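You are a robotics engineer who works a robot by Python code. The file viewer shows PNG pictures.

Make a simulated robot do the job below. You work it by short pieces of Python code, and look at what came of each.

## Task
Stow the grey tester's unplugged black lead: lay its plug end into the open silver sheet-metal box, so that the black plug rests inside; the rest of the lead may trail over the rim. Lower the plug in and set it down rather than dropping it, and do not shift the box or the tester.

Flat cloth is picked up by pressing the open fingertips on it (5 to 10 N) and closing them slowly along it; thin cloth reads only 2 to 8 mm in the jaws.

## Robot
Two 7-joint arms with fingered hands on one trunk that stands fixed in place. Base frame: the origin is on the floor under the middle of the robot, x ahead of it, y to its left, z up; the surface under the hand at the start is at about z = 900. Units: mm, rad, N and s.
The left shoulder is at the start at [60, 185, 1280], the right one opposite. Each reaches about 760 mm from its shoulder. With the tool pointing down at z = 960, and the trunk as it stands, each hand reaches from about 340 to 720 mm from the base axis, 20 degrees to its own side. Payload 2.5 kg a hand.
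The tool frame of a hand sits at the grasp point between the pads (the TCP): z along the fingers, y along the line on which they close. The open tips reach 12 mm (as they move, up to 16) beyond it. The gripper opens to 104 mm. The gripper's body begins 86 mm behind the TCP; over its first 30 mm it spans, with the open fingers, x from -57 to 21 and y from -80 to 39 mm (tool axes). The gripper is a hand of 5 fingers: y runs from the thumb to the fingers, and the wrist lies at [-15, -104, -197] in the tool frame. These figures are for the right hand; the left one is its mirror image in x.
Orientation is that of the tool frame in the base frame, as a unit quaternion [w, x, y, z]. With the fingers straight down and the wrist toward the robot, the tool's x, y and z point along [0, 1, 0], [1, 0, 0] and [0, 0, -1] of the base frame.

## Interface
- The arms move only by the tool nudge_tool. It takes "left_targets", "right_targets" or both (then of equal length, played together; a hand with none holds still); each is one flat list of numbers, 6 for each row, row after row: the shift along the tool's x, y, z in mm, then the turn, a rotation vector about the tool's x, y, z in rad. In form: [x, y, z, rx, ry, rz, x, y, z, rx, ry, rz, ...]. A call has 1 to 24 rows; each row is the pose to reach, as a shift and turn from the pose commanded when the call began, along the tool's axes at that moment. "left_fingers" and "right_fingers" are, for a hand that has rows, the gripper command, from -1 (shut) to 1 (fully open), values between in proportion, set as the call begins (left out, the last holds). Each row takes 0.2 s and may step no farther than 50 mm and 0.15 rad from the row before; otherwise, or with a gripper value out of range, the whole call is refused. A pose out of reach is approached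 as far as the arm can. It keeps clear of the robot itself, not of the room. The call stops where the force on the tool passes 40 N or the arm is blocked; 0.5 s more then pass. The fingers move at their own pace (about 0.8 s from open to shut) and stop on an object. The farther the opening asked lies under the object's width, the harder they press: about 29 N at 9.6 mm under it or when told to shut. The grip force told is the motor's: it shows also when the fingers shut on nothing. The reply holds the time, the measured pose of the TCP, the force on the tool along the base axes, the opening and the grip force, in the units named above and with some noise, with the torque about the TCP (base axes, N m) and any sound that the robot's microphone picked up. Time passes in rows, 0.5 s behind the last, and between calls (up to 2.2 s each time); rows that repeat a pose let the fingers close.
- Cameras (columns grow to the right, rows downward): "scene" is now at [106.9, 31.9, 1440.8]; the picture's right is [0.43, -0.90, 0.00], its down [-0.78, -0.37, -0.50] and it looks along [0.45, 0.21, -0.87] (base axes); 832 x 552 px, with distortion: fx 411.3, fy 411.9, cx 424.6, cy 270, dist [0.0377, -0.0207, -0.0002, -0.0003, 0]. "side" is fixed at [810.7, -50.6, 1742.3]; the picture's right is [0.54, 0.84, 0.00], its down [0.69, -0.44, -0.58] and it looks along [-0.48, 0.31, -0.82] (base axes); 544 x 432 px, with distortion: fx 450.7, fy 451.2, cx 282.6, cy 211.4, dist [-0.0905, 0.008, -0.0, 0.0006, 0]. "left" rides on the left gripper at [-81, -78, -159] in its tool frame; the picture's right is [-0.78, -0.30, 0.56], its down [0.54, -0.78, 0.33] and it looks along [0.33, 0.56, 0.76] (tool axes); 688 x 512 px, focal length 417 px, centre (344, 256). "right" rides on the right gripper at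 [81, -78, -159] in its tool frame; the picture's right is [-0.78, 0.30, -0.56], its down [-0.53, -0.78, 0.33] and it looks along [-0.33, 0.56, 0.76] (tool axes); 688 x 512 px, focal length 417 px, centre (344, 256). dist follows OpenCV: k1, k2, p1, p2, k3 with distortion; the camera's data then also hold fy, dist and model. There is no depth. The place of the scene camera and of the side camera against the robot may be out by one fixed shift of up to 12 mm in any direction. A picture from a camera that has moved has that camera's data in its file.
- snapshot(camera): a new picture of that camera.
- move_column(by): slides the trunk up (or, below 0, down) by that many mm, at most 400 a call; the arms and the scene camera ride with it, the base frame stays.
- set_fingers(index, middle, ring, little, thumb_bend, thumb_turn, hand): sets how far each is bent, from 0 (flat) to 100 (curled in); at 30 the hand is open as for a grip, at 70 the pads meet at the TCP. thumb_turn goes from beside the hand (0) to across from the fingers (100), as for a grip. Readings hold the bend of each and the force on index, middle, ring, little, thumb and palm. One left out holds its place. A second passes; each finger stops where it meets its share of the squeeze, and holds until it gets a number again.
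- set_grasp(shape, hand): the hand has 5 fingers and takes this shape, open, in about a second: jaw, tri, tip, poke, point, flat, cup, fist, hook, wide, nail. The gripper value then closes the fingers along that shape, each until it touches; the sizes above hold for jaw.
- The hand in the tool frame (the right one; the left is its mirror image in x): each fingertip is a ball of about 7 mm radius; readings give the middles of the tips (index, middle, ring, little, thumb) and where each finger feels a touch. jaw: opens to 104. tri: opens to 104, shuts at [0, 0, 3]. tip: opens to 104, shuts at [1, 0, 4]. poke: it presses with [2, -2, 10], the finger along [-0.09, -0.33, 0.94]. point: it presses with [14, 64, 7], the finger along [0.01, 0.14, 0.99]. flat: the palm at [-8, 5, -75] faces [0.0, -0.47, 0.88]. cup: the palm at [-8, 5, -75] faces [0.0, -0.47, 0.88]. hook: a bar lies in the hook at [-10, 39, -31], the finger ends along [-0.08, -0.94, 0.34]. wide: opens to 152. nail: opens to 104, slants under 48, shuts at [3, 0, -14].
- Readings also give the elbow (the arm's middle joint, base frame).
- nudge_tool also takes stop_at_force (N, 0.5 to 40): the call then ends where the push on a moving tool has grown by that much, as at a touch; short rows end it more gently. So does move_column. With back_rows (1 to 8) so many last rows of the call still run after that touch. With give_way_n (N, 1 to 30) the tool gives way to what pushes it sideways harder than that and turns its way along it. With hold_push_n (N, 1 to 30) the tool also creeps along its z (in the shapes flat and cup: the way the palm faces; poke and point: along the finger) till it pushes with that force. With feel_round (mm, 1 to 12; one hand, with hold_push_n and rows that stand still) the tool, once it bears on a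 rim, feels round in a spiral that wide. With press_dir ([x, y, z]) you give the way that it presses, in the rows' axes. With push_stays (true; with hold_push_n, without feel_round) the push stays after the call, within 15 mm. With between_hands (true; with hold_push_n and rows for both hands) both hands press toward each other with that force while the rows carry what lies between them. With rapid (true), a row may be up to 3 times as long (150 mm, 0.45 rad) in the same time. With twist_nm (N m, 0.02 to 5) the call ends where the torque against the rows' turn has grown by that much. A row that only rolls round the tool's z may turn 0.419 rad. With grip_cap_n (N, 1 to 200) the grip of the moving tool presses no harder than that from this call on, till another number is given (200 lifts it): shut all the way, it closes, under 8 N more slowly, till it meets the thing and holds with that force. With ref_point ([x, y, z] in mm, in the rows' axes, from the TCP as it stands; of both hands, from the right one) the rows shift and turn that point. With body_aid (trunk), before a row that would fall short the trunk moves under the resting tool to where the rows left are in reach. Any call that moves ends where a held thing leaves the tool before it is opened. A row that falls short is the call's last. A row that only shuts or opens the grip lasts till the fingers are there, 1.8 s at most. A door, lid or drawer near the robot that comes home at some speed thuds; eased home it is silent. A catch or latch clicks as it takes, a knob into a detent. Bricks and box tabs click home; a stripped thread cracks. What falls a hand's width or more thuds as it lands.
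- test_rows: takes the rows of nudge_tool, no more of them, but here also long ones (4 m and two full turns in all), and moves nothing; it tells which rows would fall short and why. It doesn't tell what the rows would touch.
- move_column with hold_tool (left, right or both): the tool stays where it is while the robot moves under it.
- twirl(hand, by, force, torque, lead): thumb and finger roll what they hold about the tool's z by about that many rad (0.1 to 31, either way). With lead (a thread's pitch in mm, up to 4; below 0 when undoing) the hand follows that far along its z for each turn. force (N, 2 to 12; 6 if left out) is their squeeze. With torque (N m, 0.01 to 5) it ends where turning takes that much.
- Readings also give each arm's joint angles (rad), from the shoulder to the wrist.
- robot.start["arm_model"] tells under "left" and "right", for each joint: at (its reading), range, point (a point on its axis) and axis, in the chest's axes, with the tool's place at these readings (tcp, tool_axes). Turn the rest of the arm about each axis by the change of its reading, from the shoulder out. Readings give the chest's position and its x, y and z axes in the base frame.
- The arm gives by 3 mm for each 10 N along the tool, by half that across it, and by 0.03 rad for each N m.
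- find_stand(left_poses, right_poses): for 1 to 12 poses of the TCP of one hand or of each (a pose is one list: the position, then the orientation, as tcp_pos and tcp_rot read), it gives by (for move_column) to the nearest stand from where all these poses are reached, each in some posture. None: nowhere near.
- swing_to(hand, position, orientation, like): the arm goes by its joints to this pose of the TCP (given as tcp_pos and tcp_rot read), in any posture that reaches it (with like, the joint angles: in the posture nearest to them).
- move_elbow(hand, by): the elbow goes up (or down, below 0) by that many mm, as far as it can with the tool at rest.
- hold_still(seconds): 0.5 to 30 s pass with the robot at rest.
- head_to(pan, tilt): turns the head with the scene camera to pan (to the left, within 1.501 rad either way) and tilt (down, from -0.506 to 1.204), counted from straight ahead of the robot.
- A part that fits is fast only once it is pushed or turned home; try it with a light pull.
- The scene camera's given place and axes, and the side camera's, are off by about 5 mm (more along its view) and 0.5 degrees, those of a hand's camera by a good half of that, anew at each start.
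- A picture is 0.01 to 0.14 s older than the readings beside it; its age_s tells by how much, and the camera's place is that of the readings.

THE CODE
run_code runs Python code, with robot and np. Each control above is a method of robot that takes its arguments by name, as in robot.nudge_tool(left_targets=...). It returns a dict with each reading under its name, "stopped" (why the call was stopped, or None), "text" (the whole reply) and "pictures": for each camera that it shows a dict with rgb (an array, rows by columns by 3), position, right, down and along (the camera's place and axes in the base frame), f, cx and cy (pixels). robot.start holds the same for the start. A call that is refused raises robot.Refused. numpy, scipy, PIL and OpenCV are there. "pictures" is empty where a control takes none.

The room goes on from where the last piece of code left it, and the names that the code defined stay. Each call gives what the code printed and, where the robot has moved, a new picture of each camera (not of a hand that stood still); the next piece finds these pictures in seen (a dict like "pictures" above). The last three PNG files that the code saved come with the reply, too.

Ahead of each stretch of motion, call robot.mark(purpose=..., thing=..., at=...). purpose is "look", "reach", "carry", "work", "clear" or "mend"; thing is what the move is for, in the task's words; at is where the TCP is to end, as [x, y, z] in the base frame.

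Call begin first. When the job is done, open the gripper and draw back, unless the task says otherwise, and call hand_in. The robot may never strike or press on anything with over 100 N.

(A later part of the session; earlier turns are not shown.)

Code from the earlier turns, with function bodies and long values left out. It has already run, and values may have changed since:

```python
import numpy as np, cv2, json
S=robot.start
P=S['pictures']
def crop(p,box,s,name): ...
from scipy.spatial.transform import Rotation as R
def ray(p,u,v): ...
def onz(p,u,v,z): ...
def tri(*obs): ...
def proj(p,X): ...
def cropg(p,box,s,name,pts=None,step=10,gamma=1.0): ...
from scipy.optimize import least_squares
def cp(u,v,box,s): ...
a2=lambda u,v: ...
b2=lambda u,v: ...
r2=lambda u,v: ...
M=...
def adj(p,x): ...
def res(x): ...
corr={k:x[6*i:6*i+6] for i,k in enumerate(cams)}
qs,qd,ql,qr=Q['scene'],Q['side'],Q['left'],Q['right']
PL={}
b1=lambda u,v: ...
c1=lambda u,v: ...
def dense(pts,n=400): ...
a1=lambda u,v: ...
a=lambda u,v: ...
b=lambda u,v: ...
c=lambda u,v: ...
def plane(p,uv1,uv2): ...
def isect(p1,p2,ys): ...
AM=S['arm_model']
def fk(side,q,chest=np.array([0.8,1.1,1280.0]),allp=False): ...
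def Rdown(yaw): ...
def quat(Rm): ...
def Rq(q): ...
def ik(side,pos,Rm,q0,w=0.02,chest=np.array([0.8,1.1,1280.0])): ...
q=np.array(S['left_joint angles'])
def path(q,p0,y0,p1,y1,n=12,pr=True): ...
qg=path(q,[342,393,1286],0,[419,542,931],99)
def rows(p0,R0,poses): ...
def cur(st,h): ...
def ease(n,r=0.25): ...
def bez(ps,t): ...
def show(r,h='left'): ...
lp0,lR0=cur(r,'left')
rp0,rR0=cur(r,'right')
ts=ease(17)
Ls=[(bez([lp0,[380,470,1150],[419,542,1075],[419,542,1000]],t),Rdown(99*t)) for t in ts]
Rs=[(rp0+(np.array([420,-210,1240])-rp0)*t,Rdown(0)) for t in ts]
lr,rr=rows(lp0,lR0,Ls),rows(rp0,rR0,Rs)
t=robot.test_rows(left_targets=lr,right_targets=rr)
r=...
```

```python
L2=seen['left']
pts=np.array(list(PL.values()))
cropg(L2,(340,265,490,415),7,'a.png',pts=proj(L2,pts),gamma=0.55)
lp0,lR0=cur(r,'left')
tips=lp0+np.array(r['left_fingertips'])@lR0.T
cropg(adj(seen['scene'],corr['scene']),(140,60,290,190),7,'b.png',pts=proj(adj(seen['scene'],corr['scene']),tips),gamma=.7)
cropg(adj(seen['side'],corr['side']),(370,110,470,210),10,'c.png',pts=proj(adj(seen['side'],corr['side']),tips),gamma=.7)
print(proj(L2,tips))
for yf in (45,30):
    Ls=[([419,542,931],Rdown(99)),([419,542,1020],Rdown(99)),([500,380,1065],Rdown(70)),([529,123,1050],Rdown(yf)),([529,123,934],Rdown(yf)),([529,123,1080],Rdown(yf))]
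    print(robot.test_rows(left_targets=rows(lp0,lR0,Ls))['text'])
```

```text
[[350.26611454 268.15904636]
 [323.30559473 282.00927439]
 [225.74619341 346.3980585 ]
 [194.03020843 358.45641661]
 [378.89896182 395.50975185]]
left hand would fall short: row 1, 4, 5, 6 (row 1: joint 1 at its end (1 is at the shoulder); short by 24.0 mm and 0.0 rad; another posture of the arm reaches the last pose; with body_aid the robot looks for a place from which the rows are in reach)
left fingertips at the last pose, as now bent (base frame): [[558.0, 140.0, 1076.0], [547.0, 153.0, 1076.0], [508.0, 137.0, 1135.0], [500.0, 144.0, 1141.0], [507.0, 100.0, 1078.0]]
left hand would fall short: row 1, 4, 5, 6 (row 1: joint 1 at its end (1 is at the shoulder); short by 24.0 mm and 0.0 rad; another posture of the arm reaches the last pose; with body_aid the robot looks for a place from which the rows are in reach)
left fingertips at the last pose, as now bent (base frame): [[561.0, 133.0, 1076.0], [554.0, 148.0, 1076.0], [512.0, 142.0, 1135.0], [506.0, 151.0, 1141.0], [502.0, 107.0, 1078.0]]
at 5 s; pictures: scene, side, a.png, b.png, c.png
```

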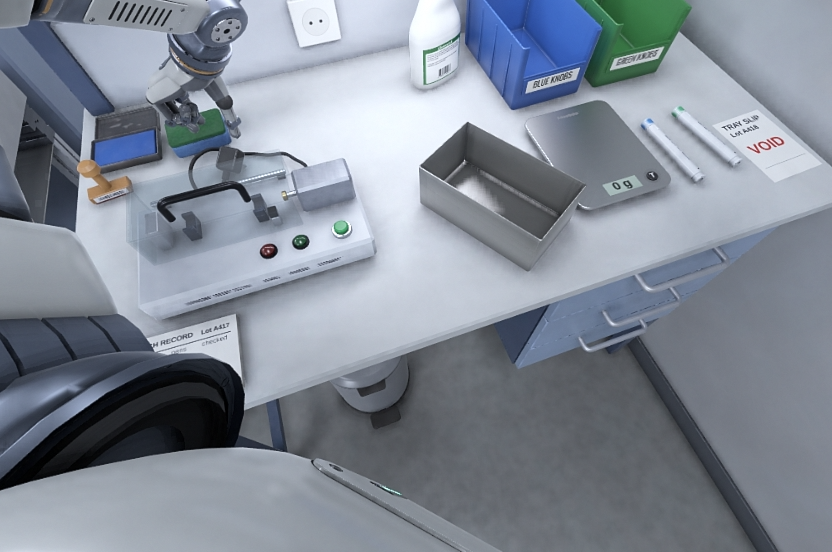

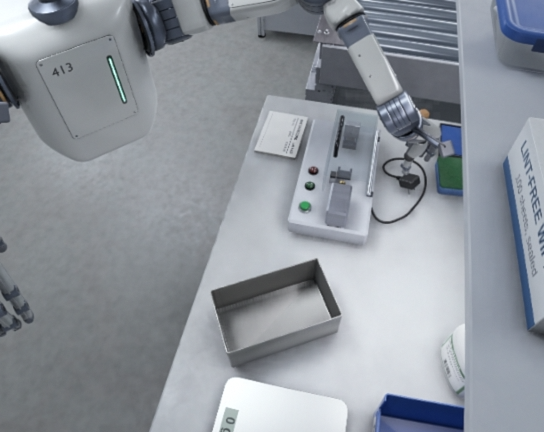

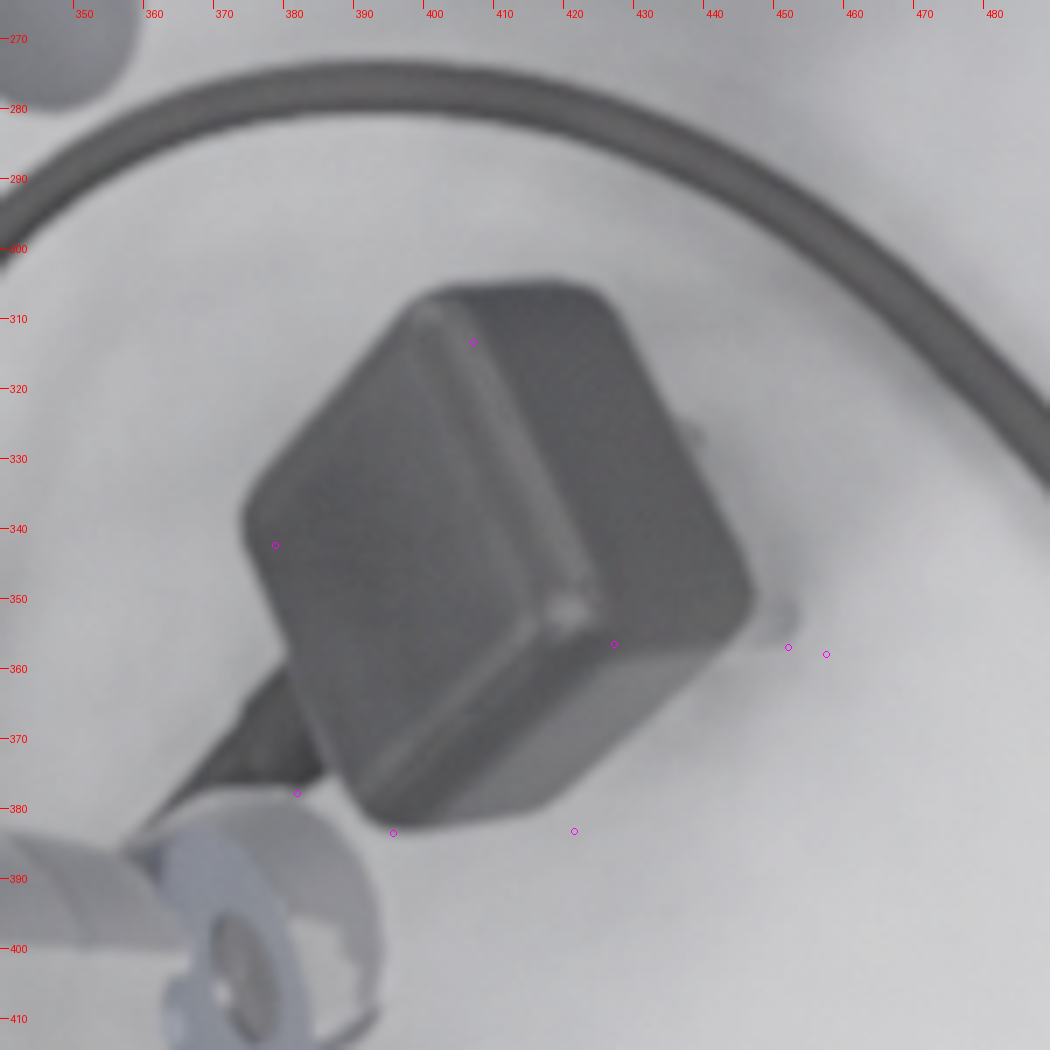

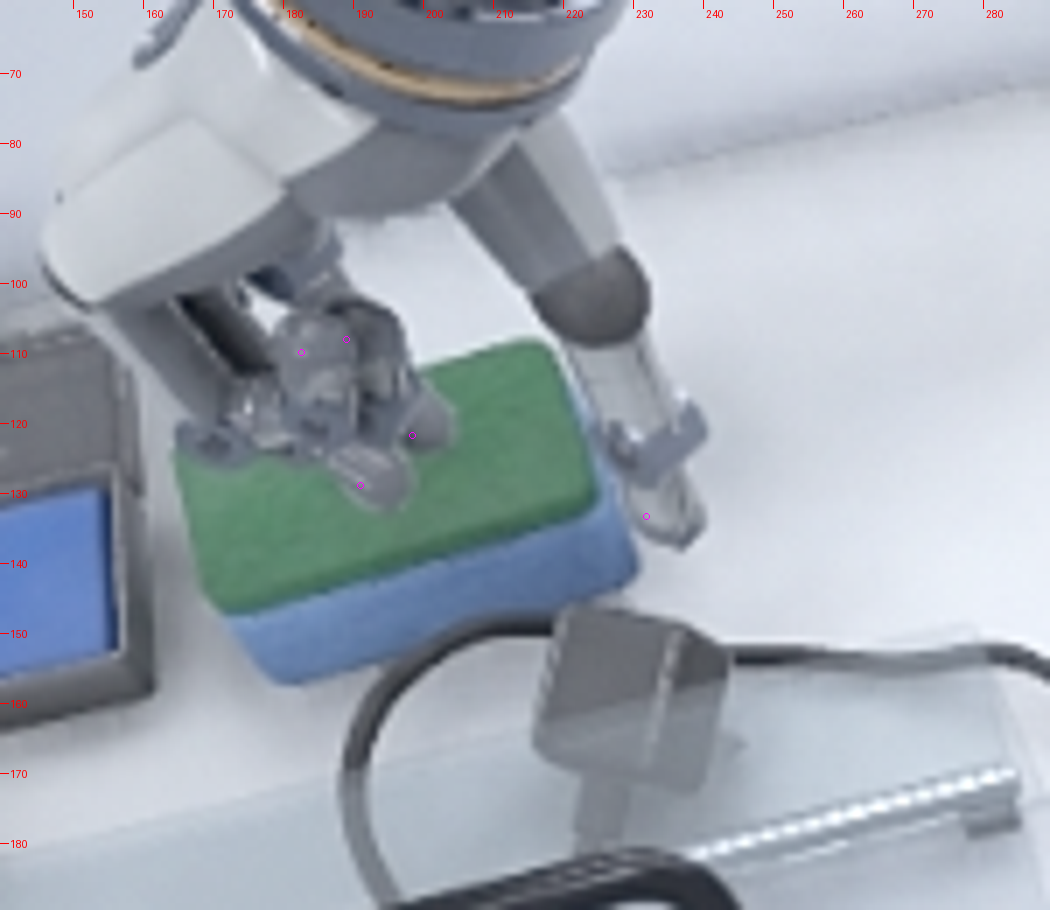

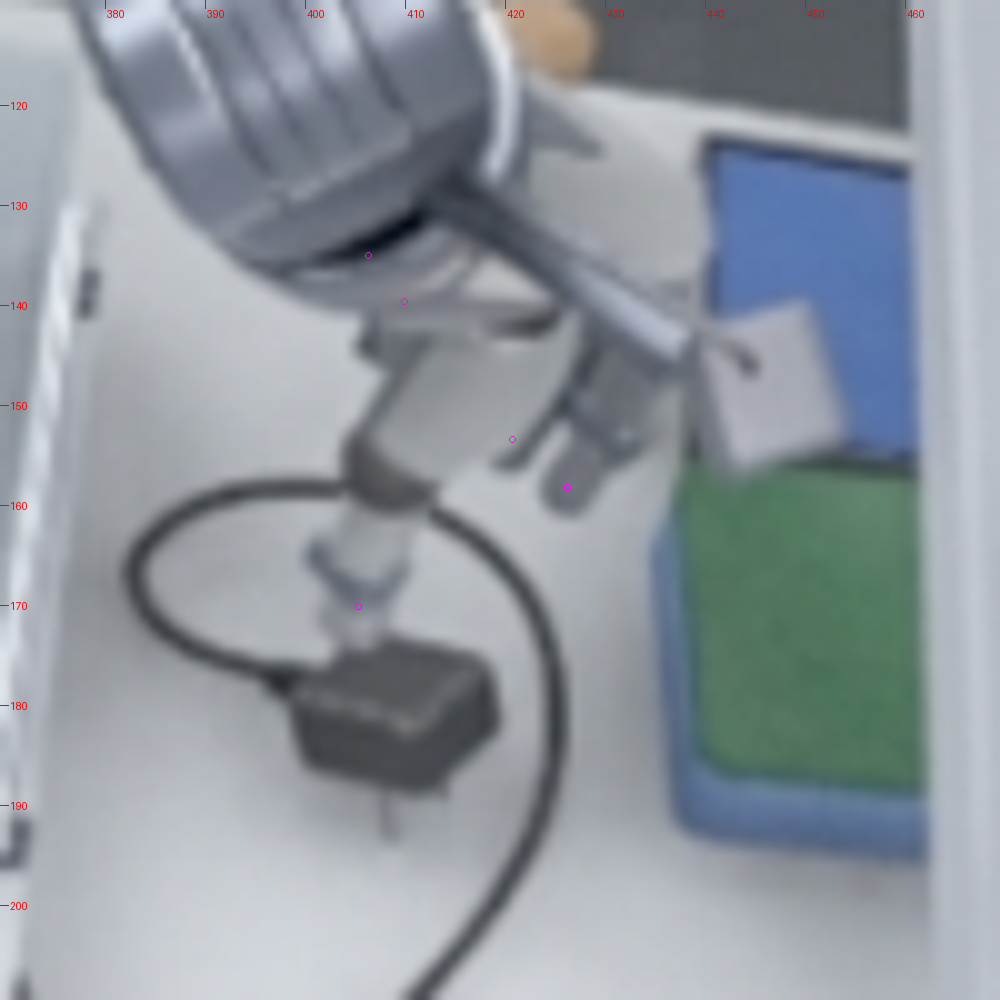

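```python
qn=np.array(r['left_joint angles'])
rg=np.array(AM['left']['range'])
def ikm(pos,Rm,q0,ch):
    def f(q):
        p,Rt=fk('left',q,ch)
        m=np.r_[np.maximum(0,0.35-(q-rg[:,0])),np.maximum(0,0.35-(rg[:,1]-q))]
        return np.r_[(p-pos),R.from_matrix(Rt@Rm.T).as_rotvec()*200,0.2*(q-q0),2*m]
    s=least_squares(f,np.clip(q0,rg[:,0]+.03,rg[:,1]-.03),bounds=(rg[:,0]+.02,rg[:,1]-.02))
    return s.x,np.linalg.norm(s.fun[:6])
for dz in (-70,-130,-190,-250):
    ch=np.array([.8,1.1,1280+dz]);q=qn.copy();print('dz',dz)
    for p,y in [([419,542,1000],99),([419,542,931],99),([419,542,1020],99),([500,380,1065],70),([520,250,1060],55),([529,123,1050],45),([529,123,934],45),([529,123,934],30),([529,123,934],15)]:
        q,e=ikm(np.array(p,float),Rdown(y),q,ch)
        print(p,y,q.round(2),round(e,1),'margin',np.minimum(q-rg[:,0],rg[:,1]-q).min().round(2),fk('left',q,ch,True)[2][3].round(0))
```

```text
dz -70
[419, 542, 1000] 99 [-0.81  2.13  0.3   1.35  1.45 -1.29  1.94] 0.0 margin 0.34 [ 182.  411. 1299.]
[419, 542, 931] 99 [-1.    2.26  0.16  1.3   1.57 -1.03  2.05] 0.0 margin 0.15 [ 218.  393. 1287.]
[419, 542, 1020] 99 [-0.72  2.22  0.16  1.35  1.56 -1.25  1.91] 0.0 margin 0.35 [ 184.  400. 1322.]
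[500, 380, 1065] 70 [-0.86  2.3   0.69  1.56  1.39 -1.41  1.81] 0.0 margin 0.27 [ 214.  379. 1323.]
[520, 250, 1060] 55 [-0.98  2.5   0.89  1.64  1.39 -1.43  1.88] 0.0 margin 0.07 [ 255.  335. 1325.]
[529, 123, 1050] 45 [-1.13  2.55  1.15  1.77  1.27 -1.42  1.94] 37.9 margin 0.02 [ 276.  323. 1302.]
[529, 123, 934] 45 [-1.13  2.55  0.8   1.86  1.13 -1.05  2.16] 68.1 margin 0.02 [ 276.  326. 1296.]
[529, 123, 934] 30 [-1.13  2.55  0.77  1.86  1.04 -0.94  2.  ] 52.7 margin 0.02 [ 276.  326. 1295.]
[529, 123, 934] 15 [-1.13  2.55  0.74  1.85  0.97 -0.81  1.83] 37.8 margin 0.02 [ 276.  327. 1295.]
dz -130
[419, 542, 1000] 99 [-0.69  2.09  0.4   1.34  1.41 -1.47  1.83] 0.0 margin 0.46 [ 165.  416. 1247.]
[419, 542, 931] 99 [-0.82  2.17  0.24  1.35  1.49 -1.23  1.96] 0.0 margin 0.33 [ 188.  406. 1243.]
[419, 542, 1020] 99 [-0.6   2.2   0.23  1.32  1.55 -1.41  1.8 ] 0.0 margin 0.37 [ 168.  402. 1273.]
[500, 380, 1065] 70 [-0.82  2.28  0.85  1.49  1.39 -1.58  1.68] 0.0 margin 0.29 [ 207.  381. 1268.]
[520, 250, 1060] 55 [-0.93  2.48  1.02  1.58  1.43 -1.57  1.75] 0.0 margin 0.08 [ 246.  338. 1276.]
[529, 123, 1050] 45 [-1.13  2.55  1.34  1.71  1.3  -1.59  1.83] 34.1 margin 0.02 [ 275.  322. 1245.]
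[529, 123, 934] 45 [-1.13  2.55  0.98  1.82  1.22 -1.25  2.05] 48.7 margin 0.02 [ 276.  324. 1239.]
[529, 123, 934] 30 [-1.13  2.55  0.96  1.83  1.15 -1.14  1.86] 31.6 margin 0.02 [ 276.  324. 1238.]
[529, 123, 934] 15 [-1.13  2.55  0.93  1.81  1.13 -1.02  1.65] 15.0 margin 0.02 [ 276.  324. 1238.]
dz -190
[419, 542, 1000] 99 [-0.59  2.14  0.43  1.26  1.45 -1.58  1.71] 0.0 margin 0.42 [ 161.  409. 1207.]
[419, 542, 931] 99 [-0.71  2.09  0.4   1.34  1.4  -1.46  1.84] 0.0 margin 0.44 [ 167.  417. 1184.]
[419, 542, 1020] 99 [-0.57  2.16  0.44  1.23  1.46 -1.61  1.67] 0.0 margin 0.39 [ 162.  405. 1213.]
[500, 380, 1065] 70 [-0.78  2.32  0.96  1.36  1.41 -1.7   1.54] 0.0 margin 0.24 [ 207.  372. 1221.]
[520, 250, 1060] 55 [-0.88  2.51  1.13  1.46  1.46 -1.69  1.62] 0.0 margin 0.06 [ 242.  331. 1229.]
[529, 123, 1050] 45 [-1.13  2.55  1.52  1.64  1.29 -1.74  1.72] 38.1 margin 0.02 [ 274.  321. 1189.]
[529, 123, 934] 45 [-1.13  2.55  1.17  1.77  1.27 -1.44  1.93] 37.4 margin 0.02 [ 276.  322. 1182.]
[529, 123, 934] 30 [-1.13  2.55  1.15  1.77  1.24 -1.34  1.73] 19.4 margin 0.02 [ 276.  323. 1182.]
[529, 123, 934] 15 [-1.13  2.55  1.14  1.74  1.24 -1.22  1.49] 2.1 margin 0.02 [ 276.  323. 1182.]
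dz -250
[419, 542, 1000] 99 [-0.54  2.23  0.46  1.13  1.5  -1.67  1.58] 0.0 margin 0.34 [ 165.  395. 1167.]
[419, 542, 931] 99 [-0.6   2.13  0.42  1.28  1.44 -1.57  1.73] 0.0 margin 0.43 [ 162.  410. 1144.]
[419, 542, 1020] 99 [-0.54  2.26  0.47  1.07  1.51 -1.69  1.52] 0.0 margin 0.31 [ 168.  389. 1174.]
[500, 380, 1065] 70 [-0.71  2.43  0.96  1.17  1.47 -1.76  1.4 ] 0.0 margin 0.14 [ 209.  351. 1186.]
[520, 250, 1060] 55 [-0.98  2.55  1.47  1.28  1.3  -1.93  1.45] 0.1 margin 0.02 [ 257.  321. 1159.]
[529, 123, 1050] 45 [-1.04  2.55  1.57  1.58  1.34 -1.78  1.63] 48.7 margin 0.02 [ 263.  321. 1150.]
[529, 123, 934] 45 [-1.13  2.55  1.35  1.7   1.3  -1.6   1.82] 34.2 margin 0.02 [ 275.  322. 1126.]
[529, 123, 934] 30 [-1.13  2.55  1.35  1.7   1.28 -1.51  1.6 ] 15.9 margin 0.02 [ 275.  322. 1126.]
[529, 123, 934] 15 [-1.09  2.55  1.29  1.67  1.33 -1.37  1.36] 0.0 margin 0.02 [ 271.  322. 1133.]
at 5 s; pictures: none, as the robot has not moved
```

```python
ch=np.array([.8,1.1,1280.])
def ike(pos,Rm,q0,ez,ch=ch):
    def f(q):
        p,Rt,pp=fk('left',q,ch,True)
        return np.r_[(p-pos),R.from_matrix(Rt@Rm.T).as_rotvec()*200,0.05*(pp[3][2]-ez)]
    s=least_squares(f,q0,bounds=(rg[:,0]+.02,rg[:,1]-.02))
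    return s.x,np.linalg.norm(s.fun[:6])
hp=np.array([[-8,31,11],[9,33,11],[0,-32,10],[0,-60,-40],[0,58,-40],[57,30,-60],[57,-55,-120],[-21,-80,-100],[-81,-78,-159],[-100,-95,-185],[15,-104,-197]],float)
def sweep(qa,qb,n=10,pr=True):
    for t in np.linspace(0,1,n+1):
        p,Rt,pp=fk('left',qa+(qb-qa)*t,ch,True);H=p+hp@Rt.T
        print(round(t,2),'tcp',p.round(0),'z',Rt[:,2].round(2),'minz',H[:,2].min().round(0),'minsum low',(H[H[:,2]<1040,:2].sum(1).min().round(0) if (H[:,2]<1040).any() else None),'cam',H[9].round(0),'wrist',pp[5].round(0),'elb',pp[3].round(0))
for ez in (1290,1250,1210,1170):
    qb,e=ike(np.array([419,542,1000.]),Rdown(99),np.array([1.3,1,-2,1.3,1.4,-1.2,2.0]),ez)
    print(ez,qb.round(2),round(e,1));sweep(qn,qb,8)
```

```text
1290 [ 1.75  1.19 -2.15  1.3   1.12 -1.39  1.97] 0.0
0.0 tcp [419. 542. 999.] z [-0. -0. -1.] minz 988.0 minsum low 911.0 cam [ 533.  463. 1183.] wrist [ 421.  436. 1196.] elb [ 200.  412. 1333.]
0.12 tcp [ 360.  621. 1045.] z [ 0.03  0.08 -1.  ] minz 1033.0 minsum low 962.0 cam [ 479.  548. 1228.] wrist [ 373.  501. 1233.] elb [ 152.  430. 1353.]
0.25 tcp [ 293.  661. 1047.] z [ 0.04  0.08 -1.  ] minz 1035.0 minsum low 942.0 cam [ 419.  608. 1233.] wrist [ 321.  546. 1237.] elb [ 108.  444. 1347.]
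0.38 tcp [ 248.  664. 1014.] z [ 0.04  0.01 -1.  ] minz 1002.0 minsum low 903.0 cam [ 377.  636. 1204.] wrist [ 286.  565. 1212.] elb [  79.  453. 1323.]
0.5 tcp [239. 639. 968.] z [ 0.03 -0.08 -1.  ] minz 954.0 minsum low 809.0 cam [ 369.  632. 1159.] wrist [ 279.  561. 1174.] elb [  71.  456. 1291.]
0.62 tcp [264. 600. 932.] z [ 0.02 -0.17 -0.99] minz 916.0 minsum low 805.0 cam [ 395.  601. 1122.] wrist [ 301.  537. 1144.] elb [  84.  455. 1264.]
0.75 tcp [312. 563. 922.] z [ 0.   -0.19 -0.98] minz 905.0 minsum low 826.0 cam [ 442.  554. 1112.] wrist [ 341.  502. 1135.] elb [ 113.  450. 1251.]
0.88 tcp [368. 541. 944.] z [-0.01 -0.14 -0.99] minz 929.0 minsum low 868.0 cam [ 493.  504. 1134.] wrist [ 385.  465. 1153.] elb [ 148.  442. 1259.]
1.0 tcp [ 419.  542. 1000.] z [ 0. -0. -1.] minz 989.0 minsum low 911.0 cam [ 533.  464. 1185.] wrist [ 421.  436. 1197.] elb [ 177.  431. 1290.]
1250 [ 1.27  1.23 -1.47  1.3   0.9  -1.54  1.87] 0.0
0.0 tcp [419. 542. 999.] z [-0. -0. -1.] minz 988.0 minsum low 911.0 cam [ 533.  463. 1183.] wrist [ 421.  436. 1196.] elb [ 200.  412. 1333.]
0.12 tcp [ 373.  612. 1045.] z [ 0.02  0.09 -1.  ] minz 1032.0 minsum low 965.0 cam [ 491.  533. 1226.] wrist [ 383.  491. 1232.] elb [ 158.  429. 1349.]
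0.25 tcp [ 319.  653. 1058.] z [ 0.03  0.11 -0.99] minz 1045.0 minsum low None cam [ 444.  586. 1240.] wrist [ 342.  531. 1244.] elb [ 119.  442. 1346.]
0.38 tcp [ 277.  667. 1042.] z [ 0.02  0.08 -1.  ] minz 1031.0 minsum low 932.0 cam [ 407.  617. 1226.] wrist [ 310.  553. 1232.] elb [  90.  451. 1328.]
0.5 tcp [ 260.  658. 1011.] z [ 0.01  0.02 -1.  ] minz 1000.0 minsum low 907.0 cam [ 393.  623. 1197.] wrist [ 298.  557. 1207.] elb [  76.  456. 1300.]
0.62 tcp [272. 633. 979.] z [ 0.   -0.05 -1.  ] minz 967.0 minsum low 843.0 cam [ 405.  606. 1166.] wrist [ 308.  544. 1181.] elb [  80.  456. 1271.]
0.75 tcp [308. 600. 961.] z [-0.01 -0.09 -1.  ] minz 948.0 minsum low 855.0 cam [ 440.  570. 1149.] wrist [ 338.  516. 1167.] elb [ 100.  452. 1250.]
0.88 tcp [361. 568. 967.] z [-0.01 -0.08 -1.  ] minz 953.0 minsum low 883.0 cam [ 486.  520. 1154.] wrist [ 379.  479. 1171.] elb [ 130.  445. 1241.]
1.0 tcp [ 419.  542. 1000.] z [ 0. -0. -1.] minz 989.0 minsum low 911.0 cam [ 533.  464. 1185.] wrist [ 421.  436. 1197.] elb [ 165.  434. 1250.]
1210 [ 0.85  1.16 -0.85  1.3   0.67 -1.67  1.75] 0.0
0.0 tcp [419. 542. 999.] z [-0. -0. -1.] minz 988.0 minsum low 911.0 cam [ 533.  463. 1183.] wrist [ 421.  436. 1196.] elb [ 200.  412. 1333.]
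0.12 tcp [ 381.  605. 1041.] z [ 0.02  0.08 -1.  ] minz 1029.0 minsum low 964.0 cam [ 498.  523. 1222.] wrist [ 389.  484. 1229.] elb [ 161.  429. 1344.]
0.25 tcp [ 336.  645. 1057.] z [ 0.02  0.11 -0.99] minz 1044.0 minsum low None cam [ 460.  569. 1237.] wrist [ 355.  520. 1242.] elb [ 125.  443. 1338.]
0.38 tcp [ 300.  663. 1051.] z [ 0.01  0.1  -0.99] minz 1038.0 minsum low 947.0 cam [ 429.  598. 1231.] wrist [ 327.  541. 1237.] elb [  97.  451. 1320.]
0.5 tcp [ 281.  661. 1028.] z [-0.01  0.06 -1.  ] minz 1016.0 minsum low 928.0 cam [ 414.  607. 1209.] wrist [ 314.  548. 1219.] elb [  82.  456. 1293.]
0.62 tcp [ 287.  643. 1002.] z [-0.02  0.01 -1.  ] minz 991.0 minsum low 914.0 cam [ 420.  597. 1184.] wrist [ 320.  540. 1197.] elb [  82.  455. 1262.]
0.75 tcp [315. 615. 983.] z [-0.02 -0.03 -1.  ] minz 971.0 minsum low 898.0 cam [ 446.  568. 1166.] wrist [ 343.  517. 1182.] elb [  97.  451. 1235.]
0.88 tcp [361. 580. 980.] z [-0.02 -0.03 -1.  ] minz 968.0 minsum low 902.0 cam [ 487.  522. 1165.] wrist [ 379.  482. 1180.] elb [ 124.  441. 1216.]
1.0 tcp [ 419.  542. 1000.] z [ 0. -0. -1.] minz 989.0 minsum low 911.0 cam [ 533.  464. 1185.] wrist [ 421.  436. 1197.] elb [ 160.  428. 1210.]
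1170 [ 0.62  1.02 -0.4   1.3   0.41 -1.76  1.59] 0.0
0.0 tcp [419. 542. 999.] z [-0. -0. -1.] minz 988.0 minsum low 911.0 cam [ 533.  463. 1183.] wrist [ 421.  436. 1196.] elb [ 200.  412. 1333.]
0.12 tcp [ 384.  603. 1040.] z [ 0.02  0.08 -1.  ] minz 1027.0 minsum low 965.0 cam [ 500.  519. 1220.] wrist [ 391.  482. 1228.] elb [ 160.  431. 1339.]
0.25 tcp [ 344.  643. 1057.] z [ 0.01  0.12 -0.99] minz 1044.0 minsum low None cam [ 465.  561. 1235.] wrist [ 358.  517. 1241.] elb [ 123.  445. 1329.]
0.38 tcp [ 309.  663. 1053.] z [-0.    0.12 -0.99] minz 1039.0 minsum low 955.0 cam [ 436.  588. 1230.] wrist [ 332.  538. 1236.] elb [  95.  453. 1307.]
0.5 tcp [ 291.  664. 1033.] z [-0.01  0.09 -1.  ] minz 1020.0 minsum low 938.0 cam [ 422.  598. 1211.] wrist [ 319.  545. 1220.] elb [  80.  456. 1275.]
0.62 tcp [ 294.  649. 1009.] z [-0.02  0.05 -1.  ] minz 997.0 minsum low 926.0 cam [ 426.  590. 1188.] wrist [ 323.  538. 1200.] elb [  80.  453. 1240.]
0.75 tcp [319. 622. 989.] z [-0.03  0.01 -1.  ] minz 979.0 minsum low 905.0 cam [ 450.  564. 1170.] wrist [ 345.  517. 1185.] elb [  95.  445. 1208.]
0.88 tcp [363. 585. 984.] z [-0.02 -0.01 -1.  ] minz 973.0 minsum low 907.0 cam [ 488.  521. 1167.] wrist [ 379.  483. 1182.] elb [ 124.  431. 1183.]
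1.0 tcp [ 419.  542. 1000.] z [ 0. -0. -1.] minz 989.0 minsum low 911.0 cam [ 533.  464. 1185.] wrist [ 421.  436. 1197.] elb [ 162.  412. 1170.]
at 5 s; pictures: none, as the robot has not moved
```

```python
def tr(Ls):
    t=robot.test_rows(left_targets=rows(lp0,lR0,Ls))['text'].split('\n')[0];return t[:170]
for via,yv in [([420,470,1090],0),([400,480,1090],20),([380,480,1100],20),([400,440,1100],20),([380,500,1100],40),([360,520,1090],45),([400,500,1090],-10),([430,500,1070],-20)]:
    Ls=[([419,542,1020],Rdown(99)),(via,Rdown(yv)),([500,300,1070],Rdown((yv+45)/2)),([529,123,1050],Rdown(45)),([529,123,934],Rdown(45))]
    print(via,yv,tr(Ls))
for z in (960,945,931):
    print(z,tr([([419,542,z],Rdown(99))]))
print('stamp',tri((qs,86,168),(qd,423,113)))
```

```text
[420, 470, 1090] 0 left hand would fall short: row 4, 5 (row 4: joint 1, 2 at its end (1 is at the shoulder); short by 63.0 mm and 0.14 rad; another posture of the arm reaches the last pose
[400, 480, 1090] 20 left hand would fall short: row 4, 5 (row 4: joint 1, 2 at its end (1 is at the shoulder); short by 68.0 mm and 0.087 rad; another posture of the arm reaches the last pos
[380, 480, 1100] 20 left hand would fall short: row 4, 5 (row 4: joint 1, 2 at its end (1 is at the shoulder); short by 68.0 mm and 0.087 rad; another posture of the arm reaches the last pos
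[400, 440, 1100] 20 left hand would fall short: row 4, 5 (row 4: joint 1, 2 at its end (1 is at the shoulder); short by 68.0 mm and 0.087 rad; another posture of the arm reaches the last pos
[380, 500, 1100] 40 left hand would fall short: row 4, 5 (row 4: joint 1, 2 at its end (1 is at the shoulder); short by 76.0 mm and 0.035 rad; another posture of the arm reaches the last pos
[360, 520, 1090] 45 left hand would fall short: row 4, 5 (row 4: joint 1, 2 at its end (1 is at the shoulder); short by 79.0 mm and 0.0 rad; another posture of the arm reaches the last pose;
[400, 500, 1090] -10 every row is in reach
[430, 500, 1070] -20 every row is in reach
960 every row is in reach
945 left hand would fall short: row 1 (row 1: joint 1 at its end (1 is at the shoulder); short by 11.0 mm and 0.0 rad; another posture of the arm reaches the last pose; with 
931 left hand would fall short: row 1 (row 1: joint 1 at its end (1 is at the shoulder); short by 24.0 mm and 0.0 rad; another posture of the arm reaches the last pose; with 
stamp (array([290.9, 697.9, 963.6]), [0.4, 0.4])
at 5 s; pictures: scene, side
```

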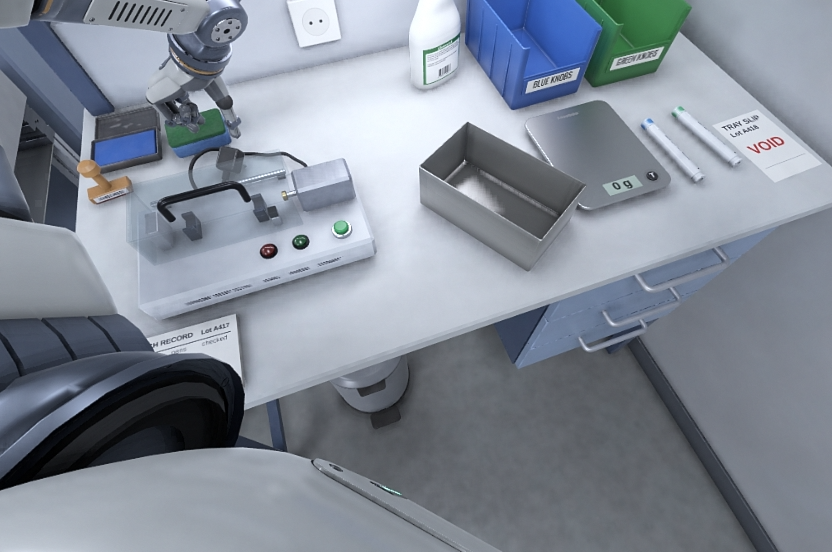

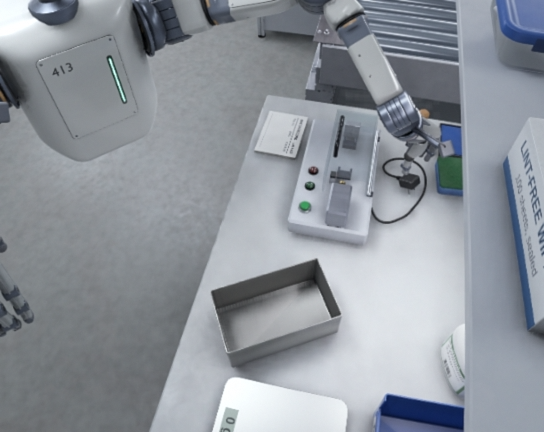

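```python
cropg(L2,(290,225,410,445),5,'a.png',pts=proj(L2,tips),gamma=0.7)
cropg(L2,(250,40,520,260),4,'b.png',step=20)
cropg(qs,(85,95,245,180),7,'c.png',step=10)
```

```text
at 5 s; pictures: a.png, b.png, c.png
```

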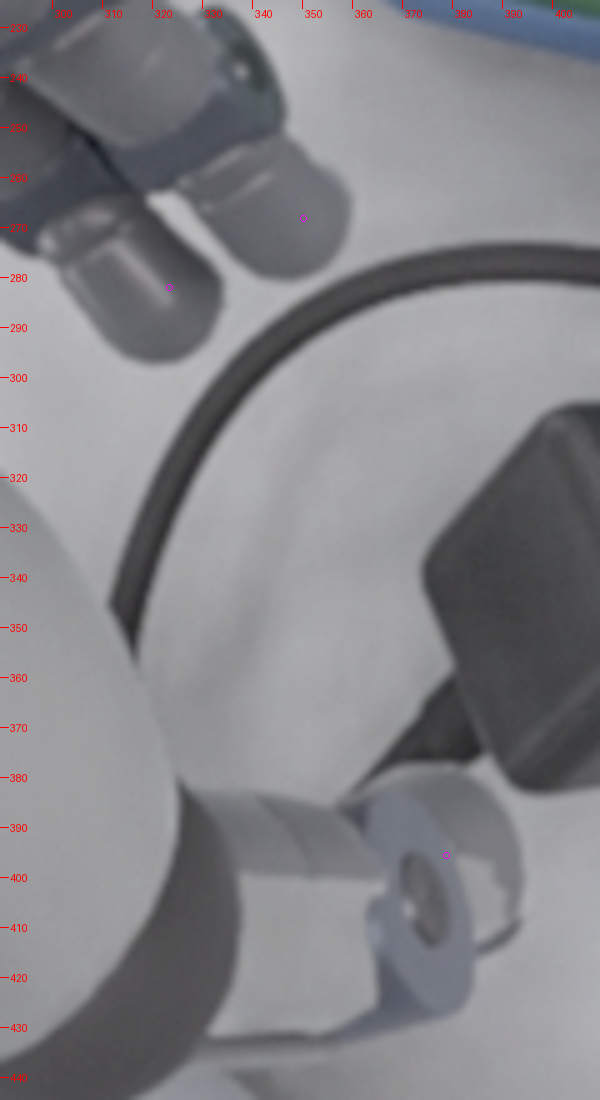

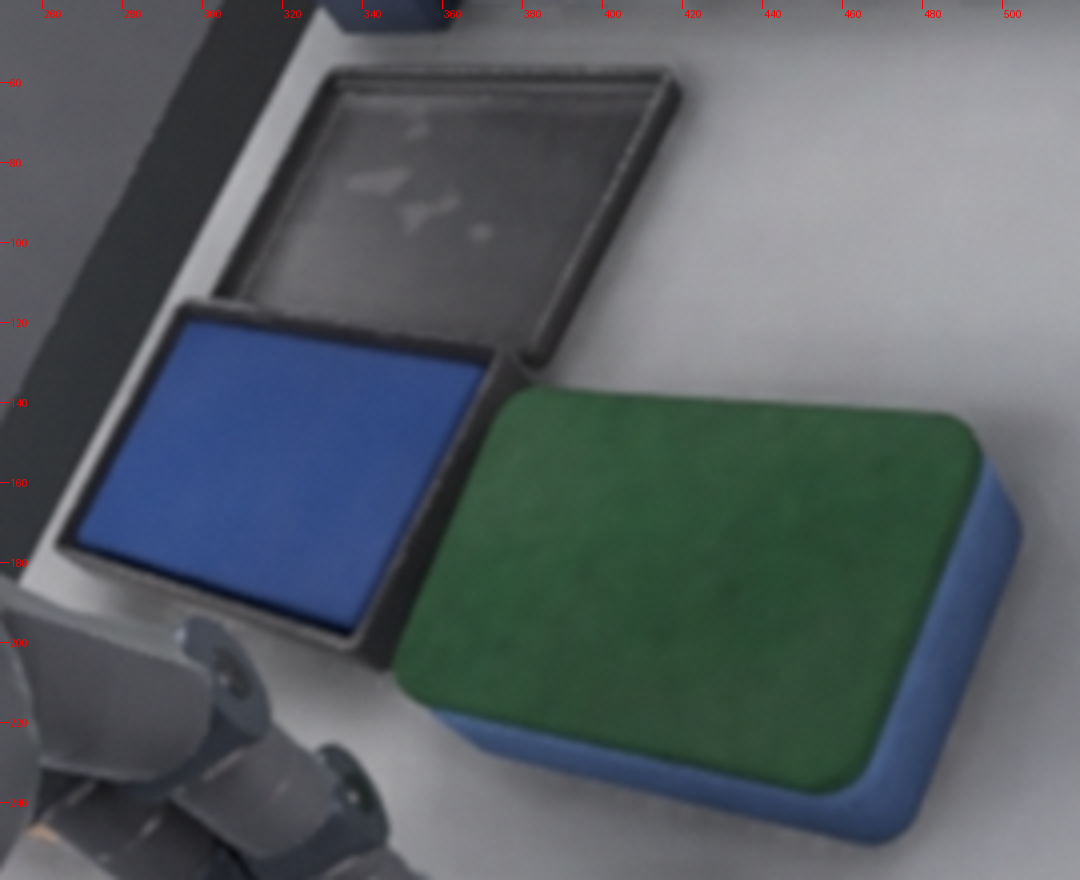

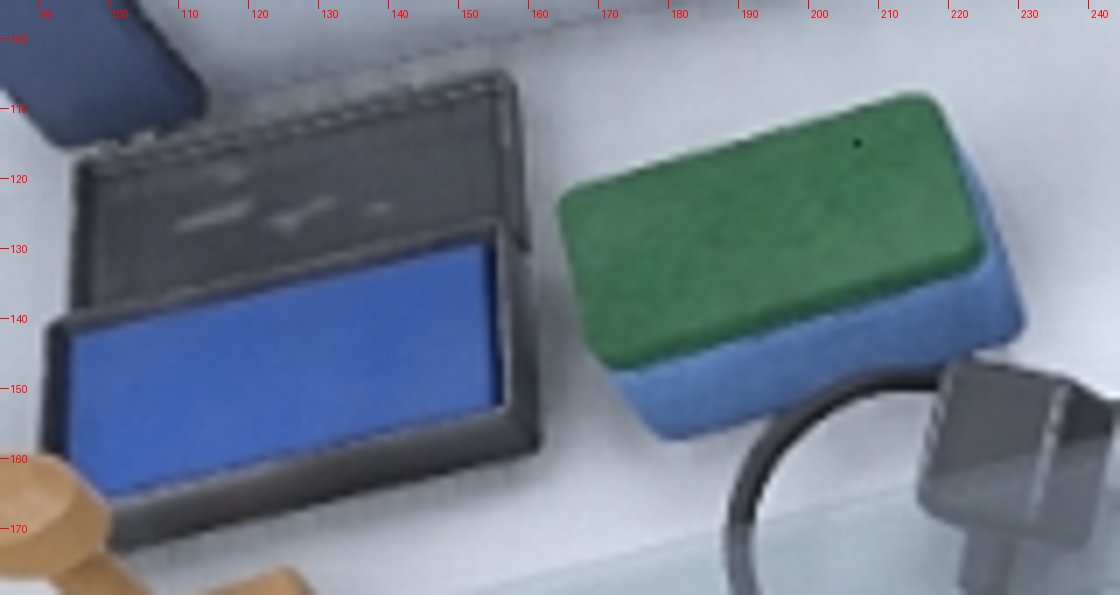

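```python
# joint fit: left camera error shared in the tool frame
Rt0=Rq(S['left_tcp_rot']);Rt2=lR0
views={'scene':P['scene'],'side':P['side'],'left':P['left'],'right':P['right'],'left2':L2}
def mk(x):
    Qn={'scene':adj(P['scene'],x[0:6]),'side':adj(P['side'],x[6:12]),'right':adj(P['right'],x[18:24])}
    e=x[12:18]
    Qn['left']=adj(P['left'],np.r_[Rt0@e[:3],Rt0@e[3:]]+x[24:30])
    Qn['left2']=adj(L2,np.r_[Rt2@e[:3],Rt2@e[3:]]+x[30:36])
    return Qn
M2={k:dict(v) for k,v in M.items()}
l2=lambda u,v:cp(u,v,(250,40),4); s2=lambda u,v:cp(u,v,(85,95),7); l3=lambda u,v:cp(u,v,(340,265),7)
M2['dot']={'scene':s2(378,208),'left2':l2(480,232)}
M2['blueFR']={'scene':s2(486,241),'left2':l2(487,366)}
M2['blueFL']={'scene':s2(70,333),'left2':l2(192,321)}
M2['blueNL']={'side':cp(783,40,(330,120),7),'left2':l2(76,537)}
M2['pin']={'side':cp(545,700,(375,150),16),'left2':l3(785,615),'scene':cp(708,508,(195,130),14)}
M2['tfr']={'scene':cp(580,285,(195,130),14),'side':cp(575,520,(375,150),16),'left':cp(390,218,(355,355),12),'left2':l3(567,608)}
ctrl=[('left2',tips[0],cp(287,217,(290,225),5)),('left2',tips[1],cp(158,298,(290,225),5)),
      ('scene',tips[0],cp(427,418,(140,60),7)),('scene',tips[1],cp(380,480,(140,60),7)),('scene',tips[4],cp(672,515,(140,60),7)),
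      ('side',tips[0],cp(569,489,(370,110),10))]
names2=list(M2)
X0=np.array([tri(*[(views[k],*uv) for k,uv in M2[n].items()])[0] for n in names2])
sg=np.r_[[7]*3,[.009]*3,[7]*3,[.009]*3,[2.5]*3,[.005]*3,[2.5]*3,[.005]*3,[.7]*3,[.002]*3,[.7]*3,[.002]*3]
def res2(x):
    Qn=mk(x);r_=list(x[:36]/sg);X=x[36:].reshape(-1,3)
    for j,n in enumerate(names2):
        for k,uv in M2[n].items(): r_+=list((proj(Qn[k],X[j])[0]-uv)/0.6)
    for k,Xc,uv in ctrl: r_+=list((proj(Qn[k],Xc)[0]-uv)/(2 if k=='left2' else 1))
    return np.array(r_)
so=least_squares(res2,np.r_[np.zeros(36),X0.ravel()],loss='soft_l1',x_scale='jac');xx=so.x
Q=mk(xx);XL=dict(zip(names2,xx[36:].reshape(-1,3)))
np.set_printoptions(suppress=True)
print(xx[:36].reshape(6,6).round(4))
for n in names2: print(n,XL[n].round(1),[(proj(Q[k],XL[n])[0]-uv).round(1).tolist() for k,uv in M2[n].items()])
print([(proj(Q[k],Xc)[0]-uv).round(1).tolist() for k,Xc,uv in ctrl])
# plug outline
out={'left2':[l3(*p) for p in [(240,520),(265,470),(340,380),(410,298),(450,283),(560,278),(610,295),(680,430),(755,590),(740,635),(640,728),(540,812),(410,833),(365,815),(290,650)]],
'left':[cp(*p,(355,355),12) for p in [(200,360),(215,315),(300,248),(420,157),(520,255),(635,395),(610,475),(470,590),(410,622),(375,598),(290,495)]],
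'scene':[cp(*p,(195,130),14) for p in [(370,228),(480,243),(600,268),(697,325),(670,460),(632,600),(295,500),(315,380),(320,545)]],
'side':[cp(*p,(375,150),16) for p in [(510,370),(600,388),(698,418),(720,520),(660,578),(590,630),(500,612),(408,585),(455,415)]]}
dirs=np.array([[np.cos(t),np.sin(t)] for t in np.linspace(0,2*np.pi,90,endpoint=False)])
sph=np.random.default_rng(0).normal(size=(150,3));sph/=np.linalg.norm(sph,axis=1)[:,None]
def boxpts(z):
    Rm=R.from_euler('ZYX',z[3:6]).as_matrix();rr_=z[9]
    cs=np.array([[i,j,k] for i in(-1,1) for j in(-1,1) for k in(-1,1)])*(z[6:9]/2-rr_)
    return z[:3]+((cs[:,None]+rr_*sph[None]).reshape(-1,3))@Rm.T
def res3(z):
    B=boxpts(z);r_=[]
    for k,ps in out.items():
        h=(proj(Q[k],B)@dirs.T).max(0)
        r_+=list(((np.array(ps)@dirs.T)-h).max(1))
    return np.array(r_+[(z[9]-3.5)*.5])
s3=least_squares(res3,[419,543,931,.15,-.5,0,38,30,20,3.5],loss='soft_l1',x_scale=[1,1,1,.03,.03,.03,1,1,1,1],diff_step=1e-4)
print(s3.x.round(2),np.degrees(s3.x[3:6]),np.abs(s3.fun).max())
```

```text
[[-3.6712 -1.6339  1.8167  0.0041  0.0064  0.    ]
 [ 0.2978 -0.2084 -1.6871 -0.0051  0.0003  0.0017]
 [-1.7437 -0.703   0.4741  0.0029  0.0054 -0.0009]
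 [-0.6119  1.3774  5.1657  0.0001 -0.0018  0.0023]
 [-0.2535  0.23   -0.1815  0.0009  0.0014  0.0008]
 [ 0.3305  0.2469  0.142   0.0008 -0.0001 -0.0006]]
btn [360.8 289.4 962.2] [[0.1, 0.4], [0.1, -0.4], [-0.1, -0.2]]
glamp [318.5 332.1 953.9] [[-0.1, 0.1], [0.1, -0.1], [0.0, -0.1]]
rlamp [286.7 363.7 954.4] [[-0.1, 0.0], [-0.0, 0.0], [0.0, -0.0]]
brass [365.1 382.8 979.2] [[0.0, -0.5], [-0.4, 0.7], [-0.0, 0.3]]
sw [334.5 380.8 983.2] [[-0.4, 1.1], [-0.2, -0.3], [-0.2, -0.8]]
A [607.6 197.9 986.4] [[0.4, 0.3], [0.2, -0.3], [-0.0, -0.1]]
B [492.1 226.6 987.2] [[0.3, -0.2], [0.2, 0.2], [-0.1, 0.2]]
C [442.5  25.3 986.8] [[-0.1, 0.1], [-0.4, -0.2], [0.0, -0.2]]
D [558.9  -3.2 986.9] [[-0.1, -0.1], [0.1, 0.1], [0.1, 0.1]]
paper [197.9 374.1 907. ] [[0.0, 0.0], [0.0, -0.0]]
hinge [414.5 422.2 961.1] [[0.4, 0.1], [0.3, -0.4], [-0.0, 0.1]]
tare [ 687.9 -101.8  921.9] [[-0.3, 0.1], [0.3, -0.0]]
Bbot [491.4 226.7 902.8] [[0.2, 0.0], [-0.1, -0.0]]
Ain [607.6 196.7 903.9] [[-0.0, -0.0], [0.0, 0.0]]
blk1 [418.9 303.  999.6] [[0.5, -1.3], [0.8, 0.1], [0.4, 0.9]]
blk2 [ 445.6  329.6 1001.4] [[-0.4, -0.3], [-1.5, 1.1], [-0.1, 0.1]]
dot [431.5 781.  902.9] [[-0.1, -0.1], [0.0, 0.0]]
blueFR [427.6 732.  913.6] [[0.0, 0.0], [-0.0, -0.0]]
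blueFL [357.3 802.4 913.2] [[0.2, 0.2], [-0.1, -0.2]]
blueNL [323.5 745.2 925.8] [[-0.1, 0.0], [0.0, -0.0]]
pin [432.8 539.9 902.3] [[0.2, 0.1], [-0.0, 0.1], [-0.1, 0.0]]
tfr [429.6 534.8 945. ] [[0.2, -0.3], [-0.1, -0.0], [-0.0, 0.4], [0.1, 0.0]]
[[0.7, 0.0], [-0.2, -2.3], [0.1, 1.5], [-0.6, -0.3], [-1.5, -0.7], [-0.3, 0.4]]
[417.3  546.33 928.65   0.18  -0.51  -0.    37.77  34.49  21.35   3.96] [ 10.08769332 -29.12040639  -0.25366001] 0.6282201835618935
at 5 s; pictures: none, as the robot has not moved
```

```python
robot.mark(purpose='reach',thing='black plug',at=[417.3,546.3,932.5])
lp0,lR0=cur(r,'left')
tg=np.array([417.3,546.0,982.])
Ls=[(lp0+(tg-lp0)*t,Rdown(99+1*t)) for t in (0.35,0.75,1)]
r=robot.nudge_tool(left_targets=rows(lp0,lR0,Ls))
print(r['left_tcp_pos'],r['left_joint angles'],r['stopped'])
p=np.array(r['left_tcp_pos'])
if np.linalg.norm(p[:2]-tg[:2])<2.5:
    r=robot.move_column(by=float(932.5-p[2]),stop_at_force=5);show(r)
```

```text
[417.1, 545.0, 982.2] [-1.133, 2.171, 0.354, 1.246, 1.457, -1.105, 2.059] None
time_s: 9.5
left_tcp_pos: [416.7, 546.7, 933.0]
left_tcp_rot: [-0.002, -0.089, 0.996, -0.001]
left_force: [0.3, -0.4, 0.1]
left_torque: [-0.02, -0.02, 0.0]
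left_opening: 49.1
left_grip_force: 0.0
left_shape: tri
left_bend: [52.0, 51.0, 95.0, 96.0, 52.0, 100.0]
left_finger forces: [0.1, 0.1, 0.0, 0.0, 0.0, 0.1]
left_fingertips: [[-7.9, 30.6, 4.1], [9.2, 32.8, 4.1], [24.6, -7.6, -55.2], [35.5, -8.0, -60.8], [0.4, -32.4, 3.3]]
left_joint angles: [-1.133, 2.175, 0.347, 1.246, 1.463, -1.098, 2.061]
left_elbow: [211.7, 404.1, 1280.3]
right_tcp_pos: [418.9, -209.6, 1191.6]
right_tcp_rot: [0.0, 0.707, 0.707, 0.0]
right_force: [0.7, -0.7, -0.5]
right_torque: [0.01, 0.03, -0.03]
right_opening: 103.5
right_grip_force: 0.0
right_shape: jaw
right_bend: [30.0, 30.0, 30.0, 30.0, 30.0, 97.0]
right_finger forces: [0.1, 0.1, 0.0, 0.0, 0.0, 0.1]
right_fingertips: [[6.4, 58.6, 3.2], [-10.8, 58.9, 3.7], [-27.8, 58.7, 0.9], [-42.9, 57.0, -19.2], [-0.1, -59.0, 1.4]]
right_joint angles: [2.059, 1.143, -1.496, 2.084, -1.662, 1.543, -2.203]
right_elbow: [176.5, -425.0, 1294.0]
trunk travel left (down, up): [-625.0, 315.0]
chest position: [0.7, 0.1, 1230.7]
chest axes: [[1.0, 0.0, 0.0], [0.0, 1.0, 0.0], [0.0, 0.0, 1.0]]
head pan, tilt: [0.445, 1.051]
at 10 s; pictures: scene, right, left, side
```

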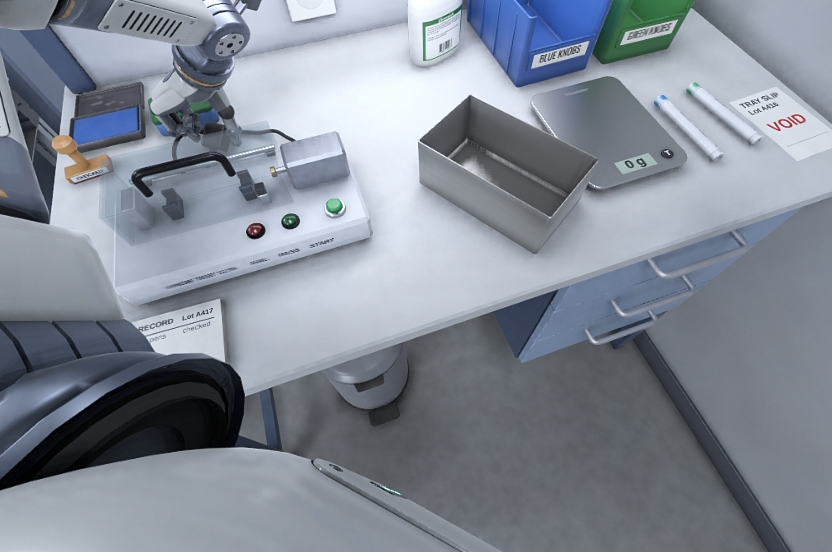

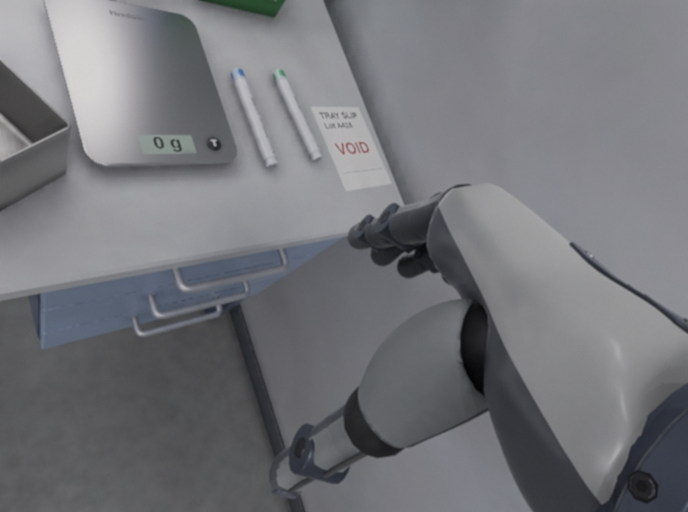

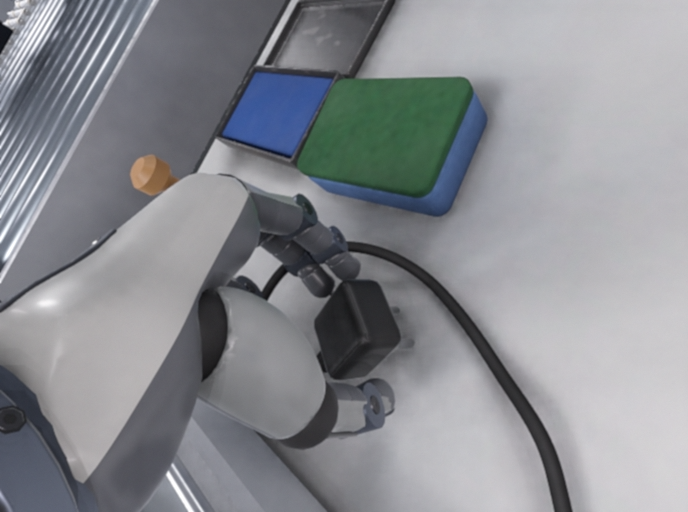

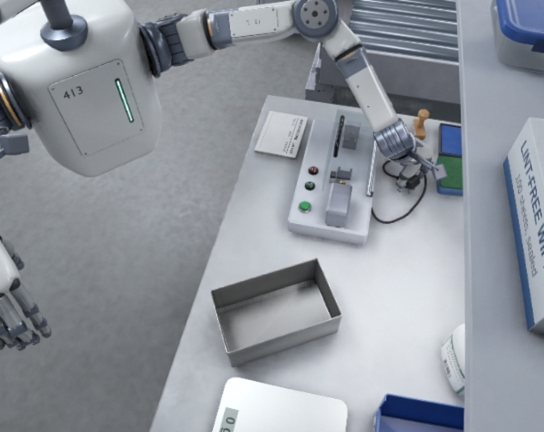

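```python
cropg(seen['left'],(270,220,450,440),5,'a.png',gamma=0.6)
lp0,lR0=cur(r,'left')
def phase1(via,yv,n=17):
    ts=ease(n,0.15)
    out_=[]
    for t in ts:
        p=bez([lp0,lp0+[0,0,110],[via[0],via[1]+25,via[2]],via],t)
        out_.append((p,Rdown(100+(yv-100)*t)))
    return out_
def rest(yv,yf=40):
    return [([505,330,1060],Rdown((yv+yf)/2)),([529,123,1050],Rdown(yf)),([529,123,934],Rdown(yf)),([529,123,1080],Rdown(yf))]
for via in ([400,500,1060],[420,500,1060],[430,480,1060],[440,460,1060],[410,480,1060],[400,520,1050]):
    for yv in (10,0,-10,-20,-30):
        t=tr(phase1(via,yv)+rest(yv))
        print(via,yv,t[:70])
```

```text
[400, 500, 1060] 10 left hand would fall short: row 19, 20, 21 (row 19: joint 1, 2 at its 
[400, 500, 1060] 0 every row is in reach
[400, 500, 1060] -10 every row is in reach
[400, 500, 1060] -20 every row is in reach
[400, 500, 1060] -30 every row is in reach
[420, 500, 1060] 10 every row is in reach
[420, 500, 1060] 0 every row is in reach
[420, 500, 1060] -10 every row is in reach
[420, 500, 1060] -20 every row is in reach
[420, 500, 1060] -30 every row is in reach
[430, 480, 1060] 10 every row is in reach
[430, 480, 1060] 0 every row is in reach
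[430, 480, 1060] -10 every row is in reach
[430, 480, 1060] -20 every row is in reach
[430, 480, 1060] -30 every row is in reach
[440, 460, 1060] 10 left hand would fall short: row 19, 20, 21 (row 19: joint 1, 2 at its 
[440, 460, 1060] 0 every row is in reach
[440, 460, 1060] -10 every row is in reach
[440, 460, 1060] -20 every row is in reach
[440, 460, 1060] -30 every row is in reach
[410, 480, 1060] 10 every row is in reach
[410, 480, 1060] 0 every row is in reach
[410, 480, 1060] -10 every row is in reach
[410, 480, 1060] -20 every row is in reach
[410, 480, 1060] -30 every row is in reach
[400, 520, 1050] 10 every row is in reach
[400, 520, 1050] 0 every row is in reach
[400, 520, 1050] -10 every row is in reach
[400, 520, 1050] -20 every row is in reach
[400, 520, 1050] -30 every row is in reach
at 10 s; pictures: scene, side, a.png
```

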